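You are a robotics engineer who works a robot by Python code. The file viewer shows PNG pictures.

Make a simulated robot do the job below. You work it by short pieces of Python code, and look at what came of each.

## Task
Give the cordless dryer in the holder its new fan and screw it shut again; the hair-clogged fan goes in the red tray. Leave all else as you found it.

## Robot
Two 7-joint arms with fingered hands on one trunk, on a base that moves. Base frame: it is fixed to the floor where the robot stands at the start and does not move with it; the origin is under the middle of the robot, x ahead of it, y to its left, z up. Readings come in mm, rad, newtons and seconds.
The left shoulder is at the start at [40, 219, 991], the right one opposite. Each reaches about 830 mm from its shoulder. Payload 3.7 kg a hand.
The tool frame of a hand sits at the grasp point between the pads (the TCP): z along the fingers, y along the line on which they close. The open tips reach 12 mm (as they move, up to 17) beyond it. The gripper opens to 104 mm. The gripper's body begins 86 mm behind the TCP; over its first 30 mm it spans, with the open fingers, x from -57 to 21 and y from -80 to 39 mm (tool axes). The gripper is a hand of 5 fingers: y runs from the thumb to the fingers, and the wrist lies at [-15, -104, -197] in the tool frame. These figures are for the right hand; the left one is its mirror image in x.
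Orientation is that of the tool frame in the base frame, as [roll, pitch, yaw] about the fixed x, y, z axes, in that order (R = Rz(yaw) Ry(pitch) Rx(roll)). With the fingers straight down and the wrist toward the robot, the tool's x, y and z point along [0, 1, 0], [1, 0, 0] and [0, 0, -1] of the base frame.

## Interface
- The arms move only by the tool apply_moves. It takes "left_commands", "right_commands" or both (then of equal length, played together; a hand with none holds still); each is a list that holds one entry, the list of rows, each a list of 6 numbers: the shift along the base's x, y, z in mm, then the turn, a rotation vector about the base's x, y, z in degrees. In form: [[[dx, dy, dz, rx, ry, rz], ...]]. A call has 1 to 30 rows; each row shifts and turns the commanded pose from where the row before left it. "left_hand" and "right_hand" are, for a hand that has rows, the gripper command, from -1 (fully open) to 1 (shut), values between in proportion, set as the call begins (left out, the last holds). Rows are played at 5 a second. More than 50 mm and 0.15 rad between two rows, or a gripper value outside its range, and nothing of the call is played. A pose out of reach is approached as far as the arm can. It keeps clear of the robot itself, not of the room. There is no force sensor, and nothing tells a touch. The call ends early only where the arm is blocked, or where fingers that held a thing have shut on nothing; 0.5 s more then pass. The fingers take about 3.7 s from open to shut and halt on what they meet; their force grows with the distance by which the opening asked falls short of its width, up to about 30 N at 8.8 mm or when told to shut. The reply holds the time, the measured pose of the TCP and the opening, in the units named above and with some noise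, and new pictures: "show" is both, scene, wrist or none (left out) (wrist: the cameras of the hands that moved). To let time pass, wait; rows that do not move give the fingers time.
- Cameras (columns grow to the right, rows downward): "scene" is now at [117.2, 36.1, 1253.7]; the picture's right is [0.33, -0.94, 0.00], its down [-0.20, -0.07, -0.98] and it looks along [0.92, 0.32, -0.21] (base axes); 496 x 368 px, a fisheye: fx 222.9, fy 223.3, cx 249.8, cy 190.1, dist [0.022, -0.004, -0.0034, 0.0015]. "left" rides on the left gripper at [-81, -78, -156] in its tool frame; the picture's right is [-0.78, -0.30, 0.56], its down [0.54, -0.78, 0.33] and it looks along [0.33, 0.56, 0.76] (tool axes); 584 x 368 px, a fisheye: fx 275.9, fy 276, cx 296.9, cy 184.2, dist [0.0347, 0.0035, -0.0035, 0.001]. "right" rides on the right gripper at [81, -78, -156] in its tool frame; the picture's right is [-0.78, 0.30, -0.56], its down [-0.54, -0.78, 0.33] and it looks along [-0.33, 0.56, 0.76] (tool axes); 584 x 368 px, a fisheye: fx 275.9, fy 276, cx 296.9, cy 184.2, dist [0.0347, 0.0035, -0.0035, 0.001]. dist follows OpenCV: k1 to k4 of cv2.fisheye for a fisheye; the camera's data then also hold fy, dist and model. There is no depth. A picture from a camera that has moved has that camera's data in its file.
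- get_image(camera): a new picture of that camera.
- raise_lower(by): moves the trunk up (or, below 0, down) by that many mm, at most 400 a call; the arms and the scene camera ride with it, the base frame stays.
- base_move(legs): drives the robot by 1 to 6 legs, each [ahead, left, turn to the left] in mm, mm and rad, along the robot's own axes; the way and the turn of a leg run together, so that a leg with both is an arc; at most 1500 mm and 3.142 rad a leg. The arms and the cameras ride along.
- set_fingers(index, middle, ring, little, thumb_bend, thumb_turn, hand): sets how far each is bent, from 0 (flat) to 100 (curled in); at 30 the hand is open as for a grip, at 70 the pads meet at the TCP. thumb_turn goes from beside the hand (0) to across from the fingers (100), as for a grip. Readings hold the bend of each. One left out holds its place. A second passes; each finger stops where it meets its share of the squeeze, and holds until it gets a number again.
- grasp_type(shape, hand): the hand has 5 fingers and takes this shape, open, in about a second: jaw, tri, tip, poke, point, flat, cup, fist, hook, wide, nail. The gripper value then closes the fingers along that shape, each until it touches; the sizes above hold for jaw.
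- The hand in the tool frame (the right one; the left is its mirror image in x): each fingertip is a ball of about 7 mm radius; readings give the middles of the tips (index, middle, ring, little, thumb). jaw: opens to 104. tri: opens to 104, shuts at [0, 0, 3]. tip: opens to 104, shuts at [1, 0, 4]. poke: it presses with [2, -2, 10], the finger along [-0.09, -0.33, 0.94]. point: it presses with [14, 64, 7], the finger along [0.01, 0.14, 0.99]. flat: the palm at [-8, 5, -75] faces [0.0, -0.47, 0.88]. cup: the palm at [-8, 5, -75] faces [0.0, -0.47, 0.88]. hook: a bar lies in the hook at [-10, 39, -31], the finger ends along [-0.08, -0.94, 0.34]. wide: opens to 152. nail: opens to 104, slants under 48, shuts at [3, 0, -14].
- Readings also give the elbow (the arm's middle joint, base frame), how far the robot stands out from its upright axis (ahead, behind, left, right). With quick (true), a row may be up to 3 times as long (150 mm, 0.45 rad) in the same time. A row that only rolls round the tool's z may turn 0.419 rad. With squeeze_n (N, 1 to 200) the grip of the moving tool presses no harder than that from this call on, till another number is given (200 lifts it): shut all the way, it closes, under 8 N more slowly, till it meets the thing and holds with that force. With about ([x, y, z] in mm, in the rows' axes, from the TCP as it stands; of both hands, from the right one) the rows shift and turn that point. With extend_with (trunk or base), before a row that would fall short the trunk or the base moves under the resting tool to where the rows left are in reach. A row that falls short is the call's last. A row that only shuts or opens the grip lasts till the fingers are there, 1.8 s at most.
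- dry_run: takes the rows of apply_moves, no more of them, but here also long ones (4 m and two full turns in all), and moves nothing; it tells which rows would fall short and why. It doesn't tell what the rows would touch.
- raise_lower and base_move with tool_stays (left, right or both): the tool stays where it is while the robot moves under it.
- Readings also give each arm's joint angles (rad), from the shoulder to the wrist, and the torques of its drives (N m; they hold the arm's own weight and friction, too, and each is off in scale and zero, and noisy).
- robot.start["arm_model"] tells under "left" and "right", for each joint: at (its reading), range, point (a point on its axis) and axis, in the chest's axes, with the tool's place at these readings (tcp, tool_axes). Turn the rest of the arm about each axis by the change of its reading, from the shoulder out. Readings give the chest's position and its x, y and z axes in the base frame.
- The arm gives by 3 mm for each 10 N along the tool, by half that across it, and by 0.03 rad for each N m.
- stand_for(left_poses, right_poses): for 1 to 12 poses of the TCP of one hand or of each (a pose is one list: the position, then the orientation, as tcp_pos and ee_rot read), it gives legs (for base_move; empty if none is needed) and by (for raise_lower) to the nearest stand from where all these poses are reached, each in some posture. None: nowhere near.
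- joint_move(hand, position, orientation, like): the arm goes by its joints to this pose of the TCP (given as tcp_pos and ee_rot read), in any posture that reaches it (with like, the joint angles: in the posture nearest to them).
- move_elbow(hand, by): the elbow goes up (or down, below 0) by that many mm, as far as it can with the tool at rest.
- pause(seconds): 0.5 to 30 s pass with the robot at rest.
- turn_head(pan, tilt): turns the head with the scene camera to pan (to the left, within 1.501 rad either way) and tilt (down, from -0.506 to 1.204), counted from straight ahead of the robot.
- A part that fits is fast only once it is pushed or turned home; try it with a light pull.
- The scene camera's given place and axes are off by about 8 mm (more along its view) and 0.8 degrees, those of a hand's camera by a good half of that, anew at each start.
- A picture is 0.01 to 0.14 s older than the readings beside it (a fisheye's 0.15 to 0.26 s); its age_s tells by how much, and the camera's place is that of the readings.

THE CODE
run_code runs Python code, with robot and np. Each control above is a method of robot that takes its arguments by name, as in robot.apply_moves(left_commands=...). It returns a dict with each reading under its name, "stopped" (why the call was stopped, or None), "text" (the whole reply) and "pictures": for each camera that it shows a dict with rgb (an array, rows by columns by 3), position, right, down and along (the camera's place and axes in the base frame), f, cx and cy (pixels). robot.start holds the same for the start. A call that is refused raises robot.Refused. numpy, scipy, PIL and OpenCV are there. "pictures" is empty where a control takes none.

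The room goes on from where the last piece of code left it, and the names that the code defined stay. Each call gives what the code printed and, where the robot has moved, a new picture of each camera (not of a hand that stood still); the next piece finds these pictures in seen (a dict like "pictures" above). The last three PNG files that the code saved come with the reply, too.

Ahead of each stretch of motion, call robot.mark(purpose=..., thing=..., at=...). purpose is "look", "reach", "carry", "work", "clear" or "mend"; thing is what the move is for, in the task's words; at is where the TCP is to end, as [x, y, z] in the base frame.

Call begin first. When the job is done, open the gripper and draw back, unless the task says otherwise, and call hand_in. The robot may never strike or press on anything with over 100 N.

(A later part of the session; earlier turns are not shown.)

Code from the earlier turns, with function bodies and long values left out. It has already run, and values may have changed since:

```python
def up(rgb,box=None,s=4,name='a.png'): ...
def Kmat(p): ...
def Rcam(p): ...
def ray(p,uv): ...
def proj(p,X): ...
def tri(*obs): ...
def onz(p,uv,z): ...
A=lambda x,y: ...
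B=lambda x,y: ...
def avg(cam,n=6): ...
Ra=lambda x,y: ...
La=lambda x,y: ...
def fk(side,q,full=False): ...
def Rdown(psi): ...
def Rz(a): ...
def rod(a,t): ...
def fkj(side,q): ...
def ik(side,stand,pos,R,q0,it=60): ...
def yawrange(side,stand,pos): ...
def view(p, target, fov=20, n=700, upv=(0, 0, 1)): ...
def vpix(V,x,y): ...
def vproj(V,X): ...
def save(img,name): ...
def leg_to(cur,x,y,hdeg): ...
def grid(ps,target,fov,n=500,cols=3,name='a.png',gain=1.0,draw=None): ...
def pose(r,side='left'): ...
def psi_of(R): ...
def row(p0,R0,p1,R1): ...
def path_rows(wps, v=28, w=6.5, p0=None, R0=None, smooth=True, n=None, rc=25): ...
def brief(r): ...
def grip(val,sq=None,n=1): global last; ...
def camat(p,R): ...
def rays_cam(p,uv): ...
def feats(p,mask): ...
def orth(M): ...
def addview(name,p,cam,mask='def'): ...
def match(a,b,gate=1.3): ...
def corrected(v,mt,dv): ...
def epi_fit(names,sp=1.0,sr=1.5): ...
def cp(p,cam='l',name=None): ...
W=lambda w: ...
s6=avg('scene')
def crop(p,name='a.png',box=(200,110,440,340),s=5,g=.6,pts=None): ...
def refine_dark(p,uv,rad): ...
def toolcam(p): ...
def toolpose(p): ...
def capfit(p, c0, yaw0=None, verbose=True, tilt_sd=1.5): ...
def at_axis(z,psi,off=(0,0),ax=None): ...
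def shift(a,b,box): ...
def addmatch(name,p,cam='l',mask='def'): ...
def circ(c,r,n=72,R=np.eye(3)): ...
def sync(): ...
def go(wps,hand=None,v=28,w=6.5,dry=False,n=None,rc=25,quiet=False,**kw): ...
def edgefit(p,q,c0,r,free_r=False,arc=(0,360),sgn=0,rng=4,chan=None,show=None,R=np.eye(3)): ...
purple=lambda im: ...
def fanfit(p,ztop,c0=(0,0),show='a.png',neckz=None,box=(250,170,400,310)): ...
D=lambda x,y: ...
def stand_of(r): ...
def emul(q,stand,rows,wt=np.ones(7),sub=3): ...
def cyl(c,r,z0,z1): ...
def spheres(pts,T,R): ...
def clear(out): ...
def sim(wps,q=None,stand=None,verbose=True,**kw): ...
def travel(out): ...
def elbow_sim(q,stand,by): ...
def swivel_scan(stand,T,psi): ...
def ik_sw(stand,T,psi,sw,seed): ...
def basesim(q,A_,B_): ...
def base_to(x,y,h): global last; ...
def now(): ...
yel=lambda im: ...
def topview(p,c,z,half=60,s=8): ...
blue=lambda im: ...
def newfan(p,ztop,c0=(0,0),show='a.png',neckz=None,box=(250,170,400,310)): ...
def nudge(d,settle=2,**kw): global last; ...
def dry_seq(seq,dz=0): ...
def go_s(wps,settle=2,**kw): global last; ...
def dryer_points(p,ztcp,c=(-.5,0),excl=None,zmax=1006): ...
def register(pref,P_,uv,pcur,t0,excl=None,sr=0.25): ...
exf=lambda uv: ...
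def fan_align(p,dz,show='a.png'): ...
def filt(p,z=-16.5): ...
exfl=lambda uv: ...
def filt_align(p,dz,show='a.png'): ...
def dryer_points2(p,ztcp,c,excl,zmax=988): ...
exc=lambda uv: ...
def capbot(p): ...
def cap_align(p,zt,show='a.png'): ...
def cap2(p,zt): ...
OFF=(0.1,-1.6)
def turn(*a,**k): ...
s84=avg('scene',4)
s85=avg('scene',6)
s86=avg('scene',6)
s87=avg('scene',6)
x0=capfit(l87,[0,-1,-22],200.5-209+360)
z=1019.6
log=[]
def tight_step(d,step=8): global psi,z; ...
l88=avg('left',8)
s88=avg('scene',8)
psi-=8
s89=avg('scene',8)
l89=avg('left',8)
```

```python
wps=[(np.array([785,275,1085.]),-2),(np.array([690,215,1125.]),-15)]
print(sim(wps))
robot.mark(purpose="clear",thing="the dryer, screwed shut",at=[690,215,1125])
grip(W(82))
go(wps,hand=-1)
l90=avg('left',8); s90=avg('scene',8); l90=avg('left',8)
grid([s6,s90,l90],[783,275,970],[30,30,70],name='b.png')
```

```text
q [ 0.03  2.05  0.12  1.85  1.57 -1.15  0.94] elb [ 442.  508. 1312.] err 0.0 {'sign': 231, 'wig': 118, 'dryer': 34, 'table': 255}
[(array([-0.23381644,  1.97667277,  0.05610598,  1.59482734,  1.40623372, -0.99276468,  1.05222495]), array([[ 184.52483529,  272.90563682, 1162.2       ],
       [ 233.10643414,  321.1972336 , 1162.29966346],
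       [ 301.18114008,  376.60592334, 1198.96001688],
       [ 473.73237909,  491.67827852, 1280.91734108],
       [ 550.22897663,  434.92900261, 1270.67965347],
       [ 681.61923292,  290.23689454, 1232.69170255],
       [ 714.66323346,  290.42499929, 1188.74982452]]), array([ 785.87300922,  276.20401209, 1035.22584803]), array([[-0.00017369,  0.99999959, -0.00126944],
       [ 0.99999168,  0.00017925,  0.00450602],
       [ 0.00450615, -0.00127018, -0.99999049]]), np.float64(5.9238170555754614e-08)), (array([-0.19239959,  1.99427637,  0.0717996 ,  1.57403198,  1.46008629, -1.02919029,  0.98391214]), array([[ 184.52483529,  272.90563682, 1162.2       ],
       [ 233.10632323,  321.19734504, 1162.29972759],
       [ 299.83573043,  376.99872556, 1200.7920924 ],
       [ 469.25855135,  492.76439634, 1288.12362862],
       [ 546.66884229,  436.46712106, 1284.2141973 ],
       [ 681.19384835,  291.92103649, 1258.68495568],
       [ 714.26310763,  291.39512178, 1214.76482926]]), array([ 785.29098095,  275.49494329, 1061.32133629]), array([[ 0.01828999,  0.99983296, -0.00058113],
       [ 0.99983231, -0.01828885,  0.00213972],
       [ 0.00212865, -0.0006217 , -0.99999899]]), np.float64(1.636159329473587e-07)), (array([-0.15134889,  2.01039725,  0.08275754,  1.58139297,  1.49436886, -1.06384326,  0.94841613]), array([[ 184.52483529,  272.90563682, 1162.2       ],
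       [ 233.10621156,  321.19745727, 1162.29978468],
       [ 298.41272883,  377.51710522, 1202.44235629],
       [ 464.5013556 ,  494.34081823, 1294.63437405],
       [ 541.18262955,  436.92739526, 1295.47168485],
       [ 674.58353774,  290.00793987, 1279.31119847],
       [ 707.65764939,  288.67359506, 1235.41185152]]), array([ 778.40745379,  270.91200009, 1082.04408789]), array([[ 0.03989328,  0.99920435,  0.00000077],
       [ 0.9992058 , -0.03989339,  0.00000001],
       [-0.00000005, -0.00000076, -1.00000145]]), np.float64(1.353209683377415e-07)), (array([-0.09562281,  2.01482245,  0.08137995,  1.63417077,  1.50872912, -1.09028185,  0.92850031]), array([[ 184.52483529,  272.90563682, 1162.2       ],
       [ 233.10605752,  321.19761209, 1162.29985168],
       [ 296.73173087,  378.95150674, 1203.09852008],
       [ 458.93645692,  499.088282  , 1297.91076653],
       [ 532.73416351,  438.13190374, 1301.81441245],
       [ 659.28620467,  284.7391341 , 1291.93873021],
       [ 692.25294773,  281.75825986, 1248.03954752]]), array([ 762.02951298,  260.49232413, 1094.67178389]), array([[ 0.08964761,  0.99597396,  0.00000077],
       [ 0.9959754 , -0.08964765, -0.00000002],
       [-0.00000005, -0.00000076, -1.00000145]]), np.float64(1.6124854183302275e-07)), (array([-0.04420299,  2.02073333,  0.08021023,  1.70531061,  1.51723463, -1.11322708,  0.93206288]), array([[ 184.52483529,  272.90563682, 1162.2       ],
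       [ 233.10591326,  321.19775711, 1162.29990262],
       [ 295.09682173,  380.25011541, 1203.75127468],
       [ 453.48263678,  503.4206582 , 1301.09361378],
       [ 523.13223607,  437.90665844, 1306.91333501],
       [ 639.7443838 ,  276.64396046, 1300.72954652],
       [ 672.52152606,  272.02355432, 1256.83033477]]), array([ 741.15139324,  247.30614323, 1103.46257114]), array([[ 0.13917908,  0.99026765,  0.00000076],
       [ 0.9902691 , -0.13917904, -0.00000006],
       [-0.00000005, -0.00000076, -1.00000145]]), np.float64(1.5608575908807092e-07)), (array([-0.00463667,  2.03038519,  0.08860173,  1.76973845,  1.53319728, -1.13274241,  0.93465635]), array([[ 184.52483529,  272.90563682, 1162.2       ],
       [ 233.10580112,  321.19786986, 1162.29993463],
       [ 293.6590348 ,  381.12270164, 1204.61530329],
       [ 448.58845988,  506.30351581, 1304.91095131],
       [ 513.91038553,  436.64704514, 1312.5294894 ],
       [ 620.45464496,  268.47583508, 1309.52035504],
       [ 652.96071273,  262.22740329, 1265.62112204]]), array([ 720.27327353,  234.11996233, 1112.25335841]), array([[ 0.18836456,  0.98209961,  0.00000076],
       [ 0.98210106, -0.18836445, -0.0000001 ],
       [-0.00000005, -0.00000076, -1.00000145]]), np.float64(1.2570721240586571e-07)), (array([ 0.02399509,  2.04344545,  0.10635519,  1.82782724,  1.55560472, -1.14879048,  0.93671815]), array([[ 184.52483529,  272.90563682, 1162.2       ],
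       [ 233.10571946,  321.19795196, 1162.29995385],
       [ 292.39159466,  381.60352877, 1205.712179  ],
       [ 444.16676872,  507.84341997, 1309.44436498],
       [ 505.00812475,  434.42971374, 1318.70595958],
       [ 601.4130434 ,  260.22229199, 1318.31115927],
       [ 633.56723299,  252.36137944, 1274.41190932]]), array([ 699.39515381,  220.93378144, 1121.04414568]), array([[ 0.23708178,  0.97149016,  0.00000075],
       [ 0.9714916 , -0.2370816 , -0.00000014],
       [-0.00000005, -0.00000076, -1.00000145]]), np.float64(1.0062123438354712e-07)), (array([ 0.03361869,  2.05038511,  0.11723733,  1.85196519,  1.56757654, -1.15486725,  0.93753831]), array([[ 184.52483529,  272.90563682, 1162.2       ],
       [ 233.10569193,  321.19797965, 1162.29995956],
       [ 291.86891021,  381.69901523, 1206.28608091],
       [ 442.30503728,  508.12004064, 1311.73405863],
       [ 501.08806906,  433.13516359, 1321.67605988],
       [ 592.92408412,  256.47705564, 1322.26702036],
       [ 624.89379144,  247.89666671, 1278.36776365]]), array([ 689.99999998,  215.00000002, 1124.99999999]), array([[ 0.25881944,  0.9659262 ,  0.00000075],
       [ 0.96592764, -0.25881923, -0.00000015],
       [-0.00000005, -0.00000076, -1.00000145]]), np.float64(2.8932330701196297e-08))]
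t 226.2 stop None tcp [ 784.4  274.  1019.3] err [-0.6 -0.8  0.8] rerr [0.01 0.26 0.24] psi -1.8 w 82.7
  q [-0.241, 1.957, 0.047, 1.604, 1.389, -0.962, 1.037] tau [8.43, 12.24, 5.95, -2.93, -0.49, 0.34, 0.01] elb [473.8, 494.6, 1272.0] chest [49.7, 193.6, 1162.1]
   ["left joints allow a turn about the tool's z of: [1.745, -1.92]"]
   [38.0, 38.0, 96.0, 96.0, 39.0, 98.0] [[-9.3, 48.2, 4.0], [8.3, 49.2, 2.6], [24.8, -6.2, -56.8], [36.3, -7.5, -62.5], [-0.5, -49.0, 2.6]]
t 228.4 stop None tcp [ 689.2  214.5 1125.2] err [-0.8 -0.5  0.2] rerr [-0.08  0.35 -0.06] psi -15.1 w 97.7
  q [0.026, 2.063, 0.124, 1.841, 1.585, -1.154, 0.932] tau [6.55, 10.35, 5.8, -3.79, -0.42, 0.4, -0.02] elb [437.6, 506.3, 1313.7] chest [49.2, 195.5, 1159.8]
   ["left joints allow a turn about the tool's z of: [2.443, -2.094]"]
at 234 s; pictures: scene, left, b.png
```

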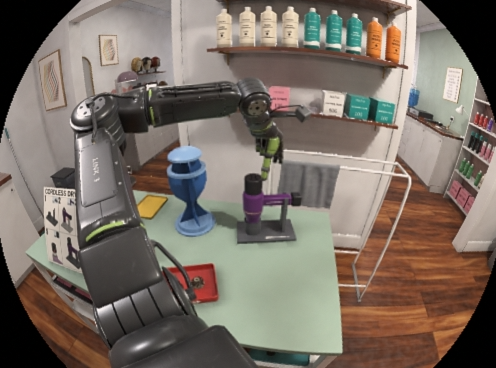

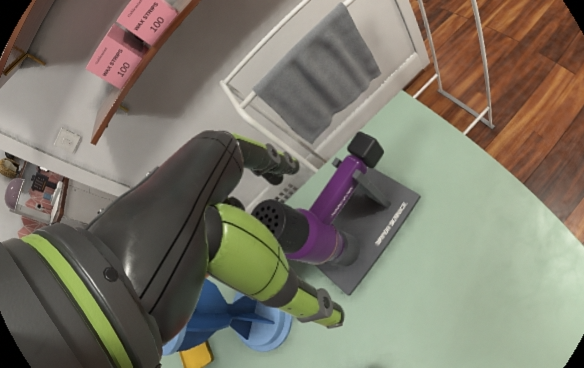

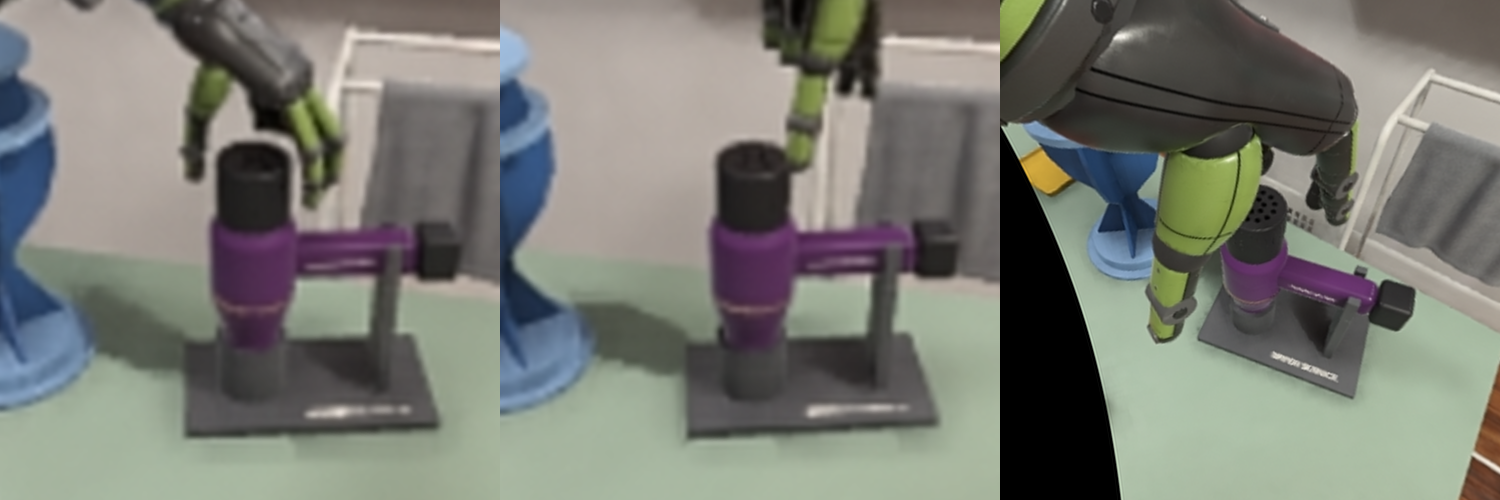

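```python
grid([s6,s86,s90],[516,410,810],24,name='a.png')
print('cap',shift(s6,s90,(243,174,257,196)),'body',shift(s6,s90,(238,196,300,225)),'plate',shift(s6,s90,(234,232,299,248)))
grid([s6,s90],[700,480,850],70,n=700,name='b.png')
grid([s85],[520,700,950],32,n=900,name='c.png')
```

```text
cap (array([ 3.63, -1.01]), 0.942) body (array([ 3.22, -1.21]), 0.991) plate (array([ 2.69, -1.42]), 0.975)
at 234 s; pictures: a.png, b.png, c.png
```

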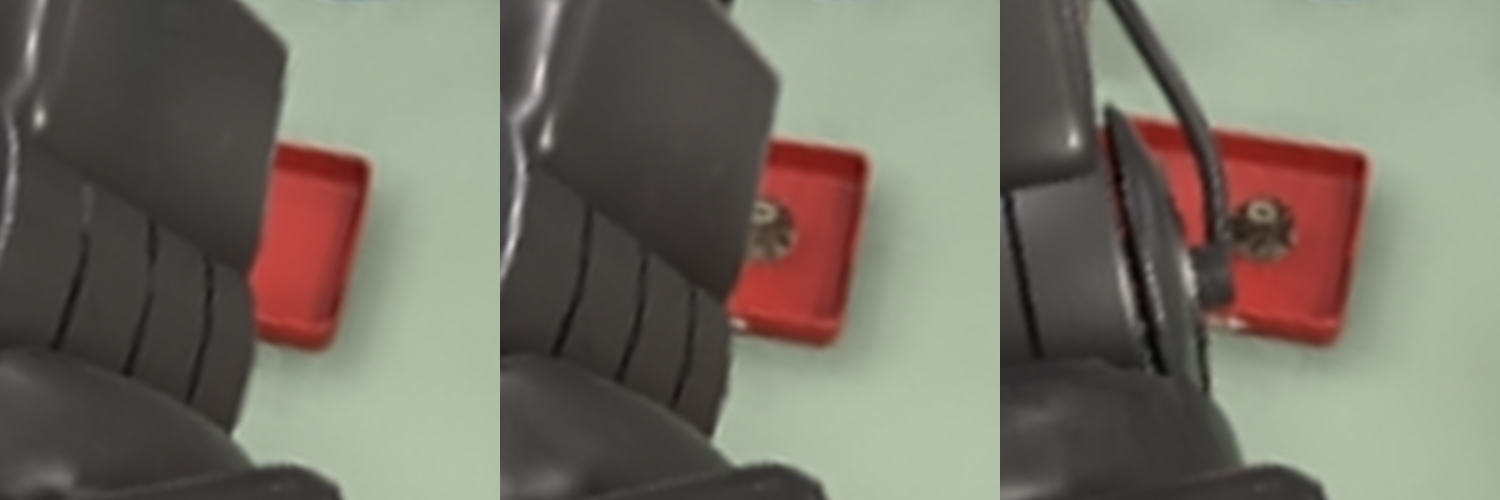

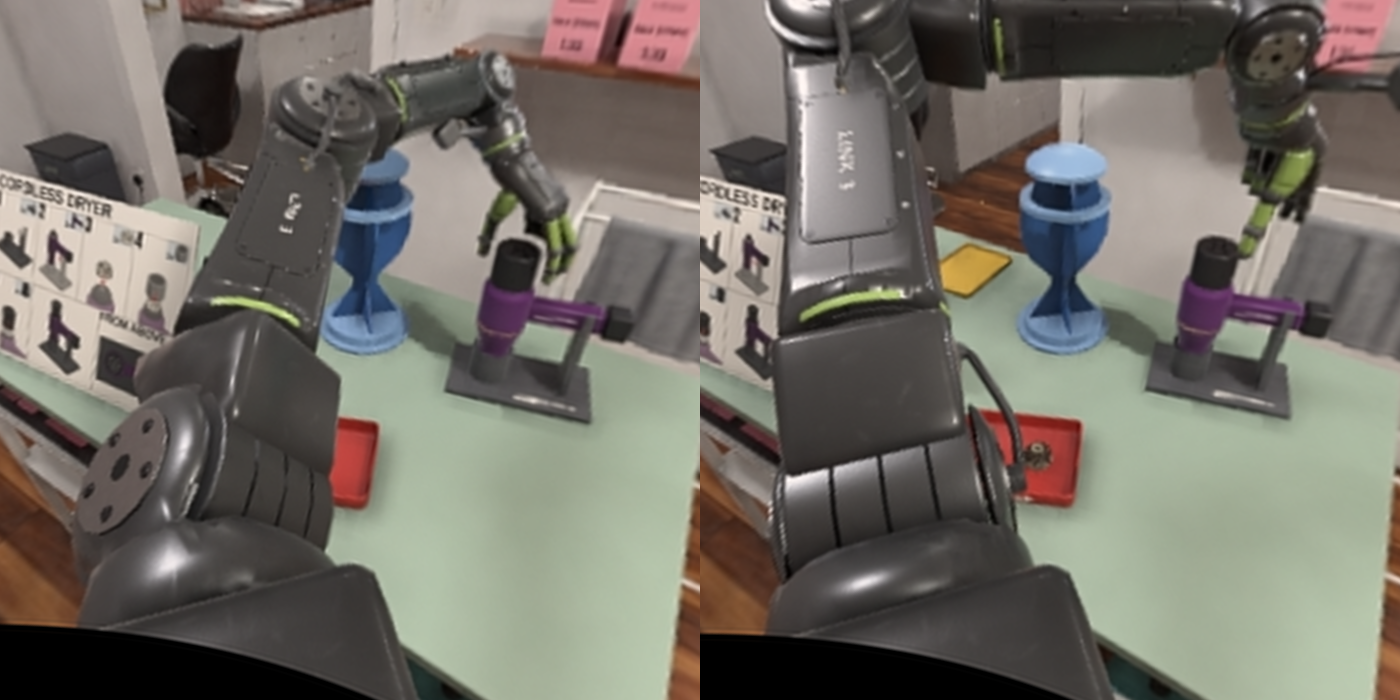

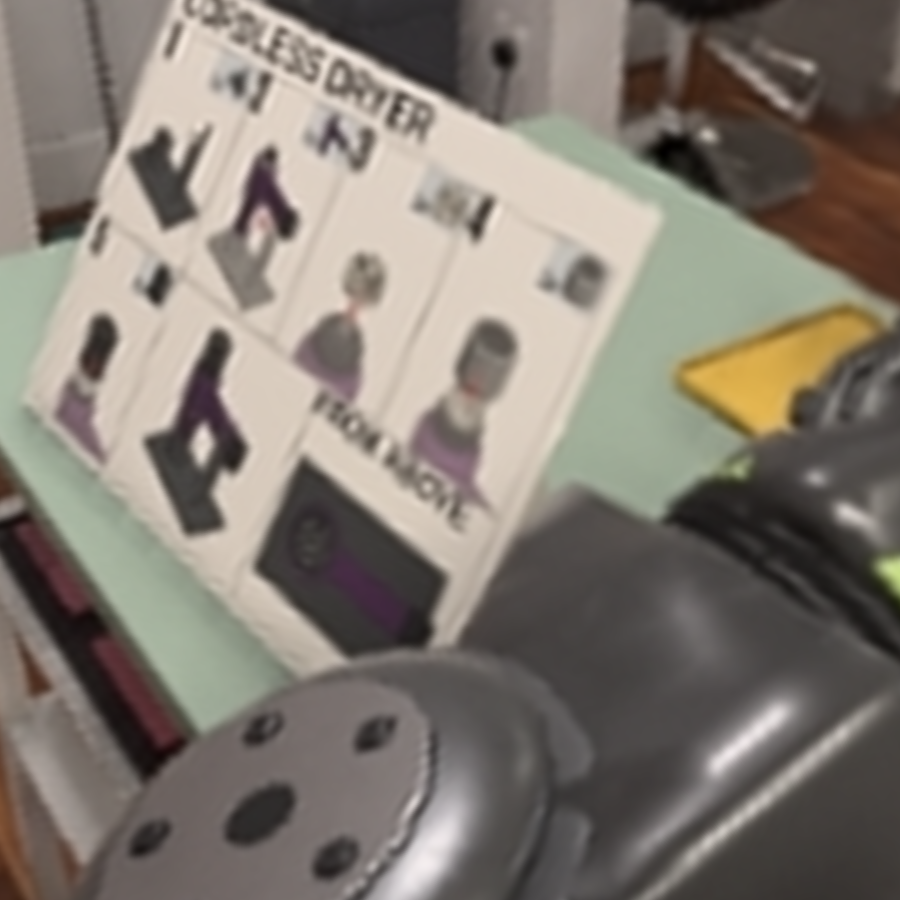

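Request:
hand_in()

```text
Handed in.
```

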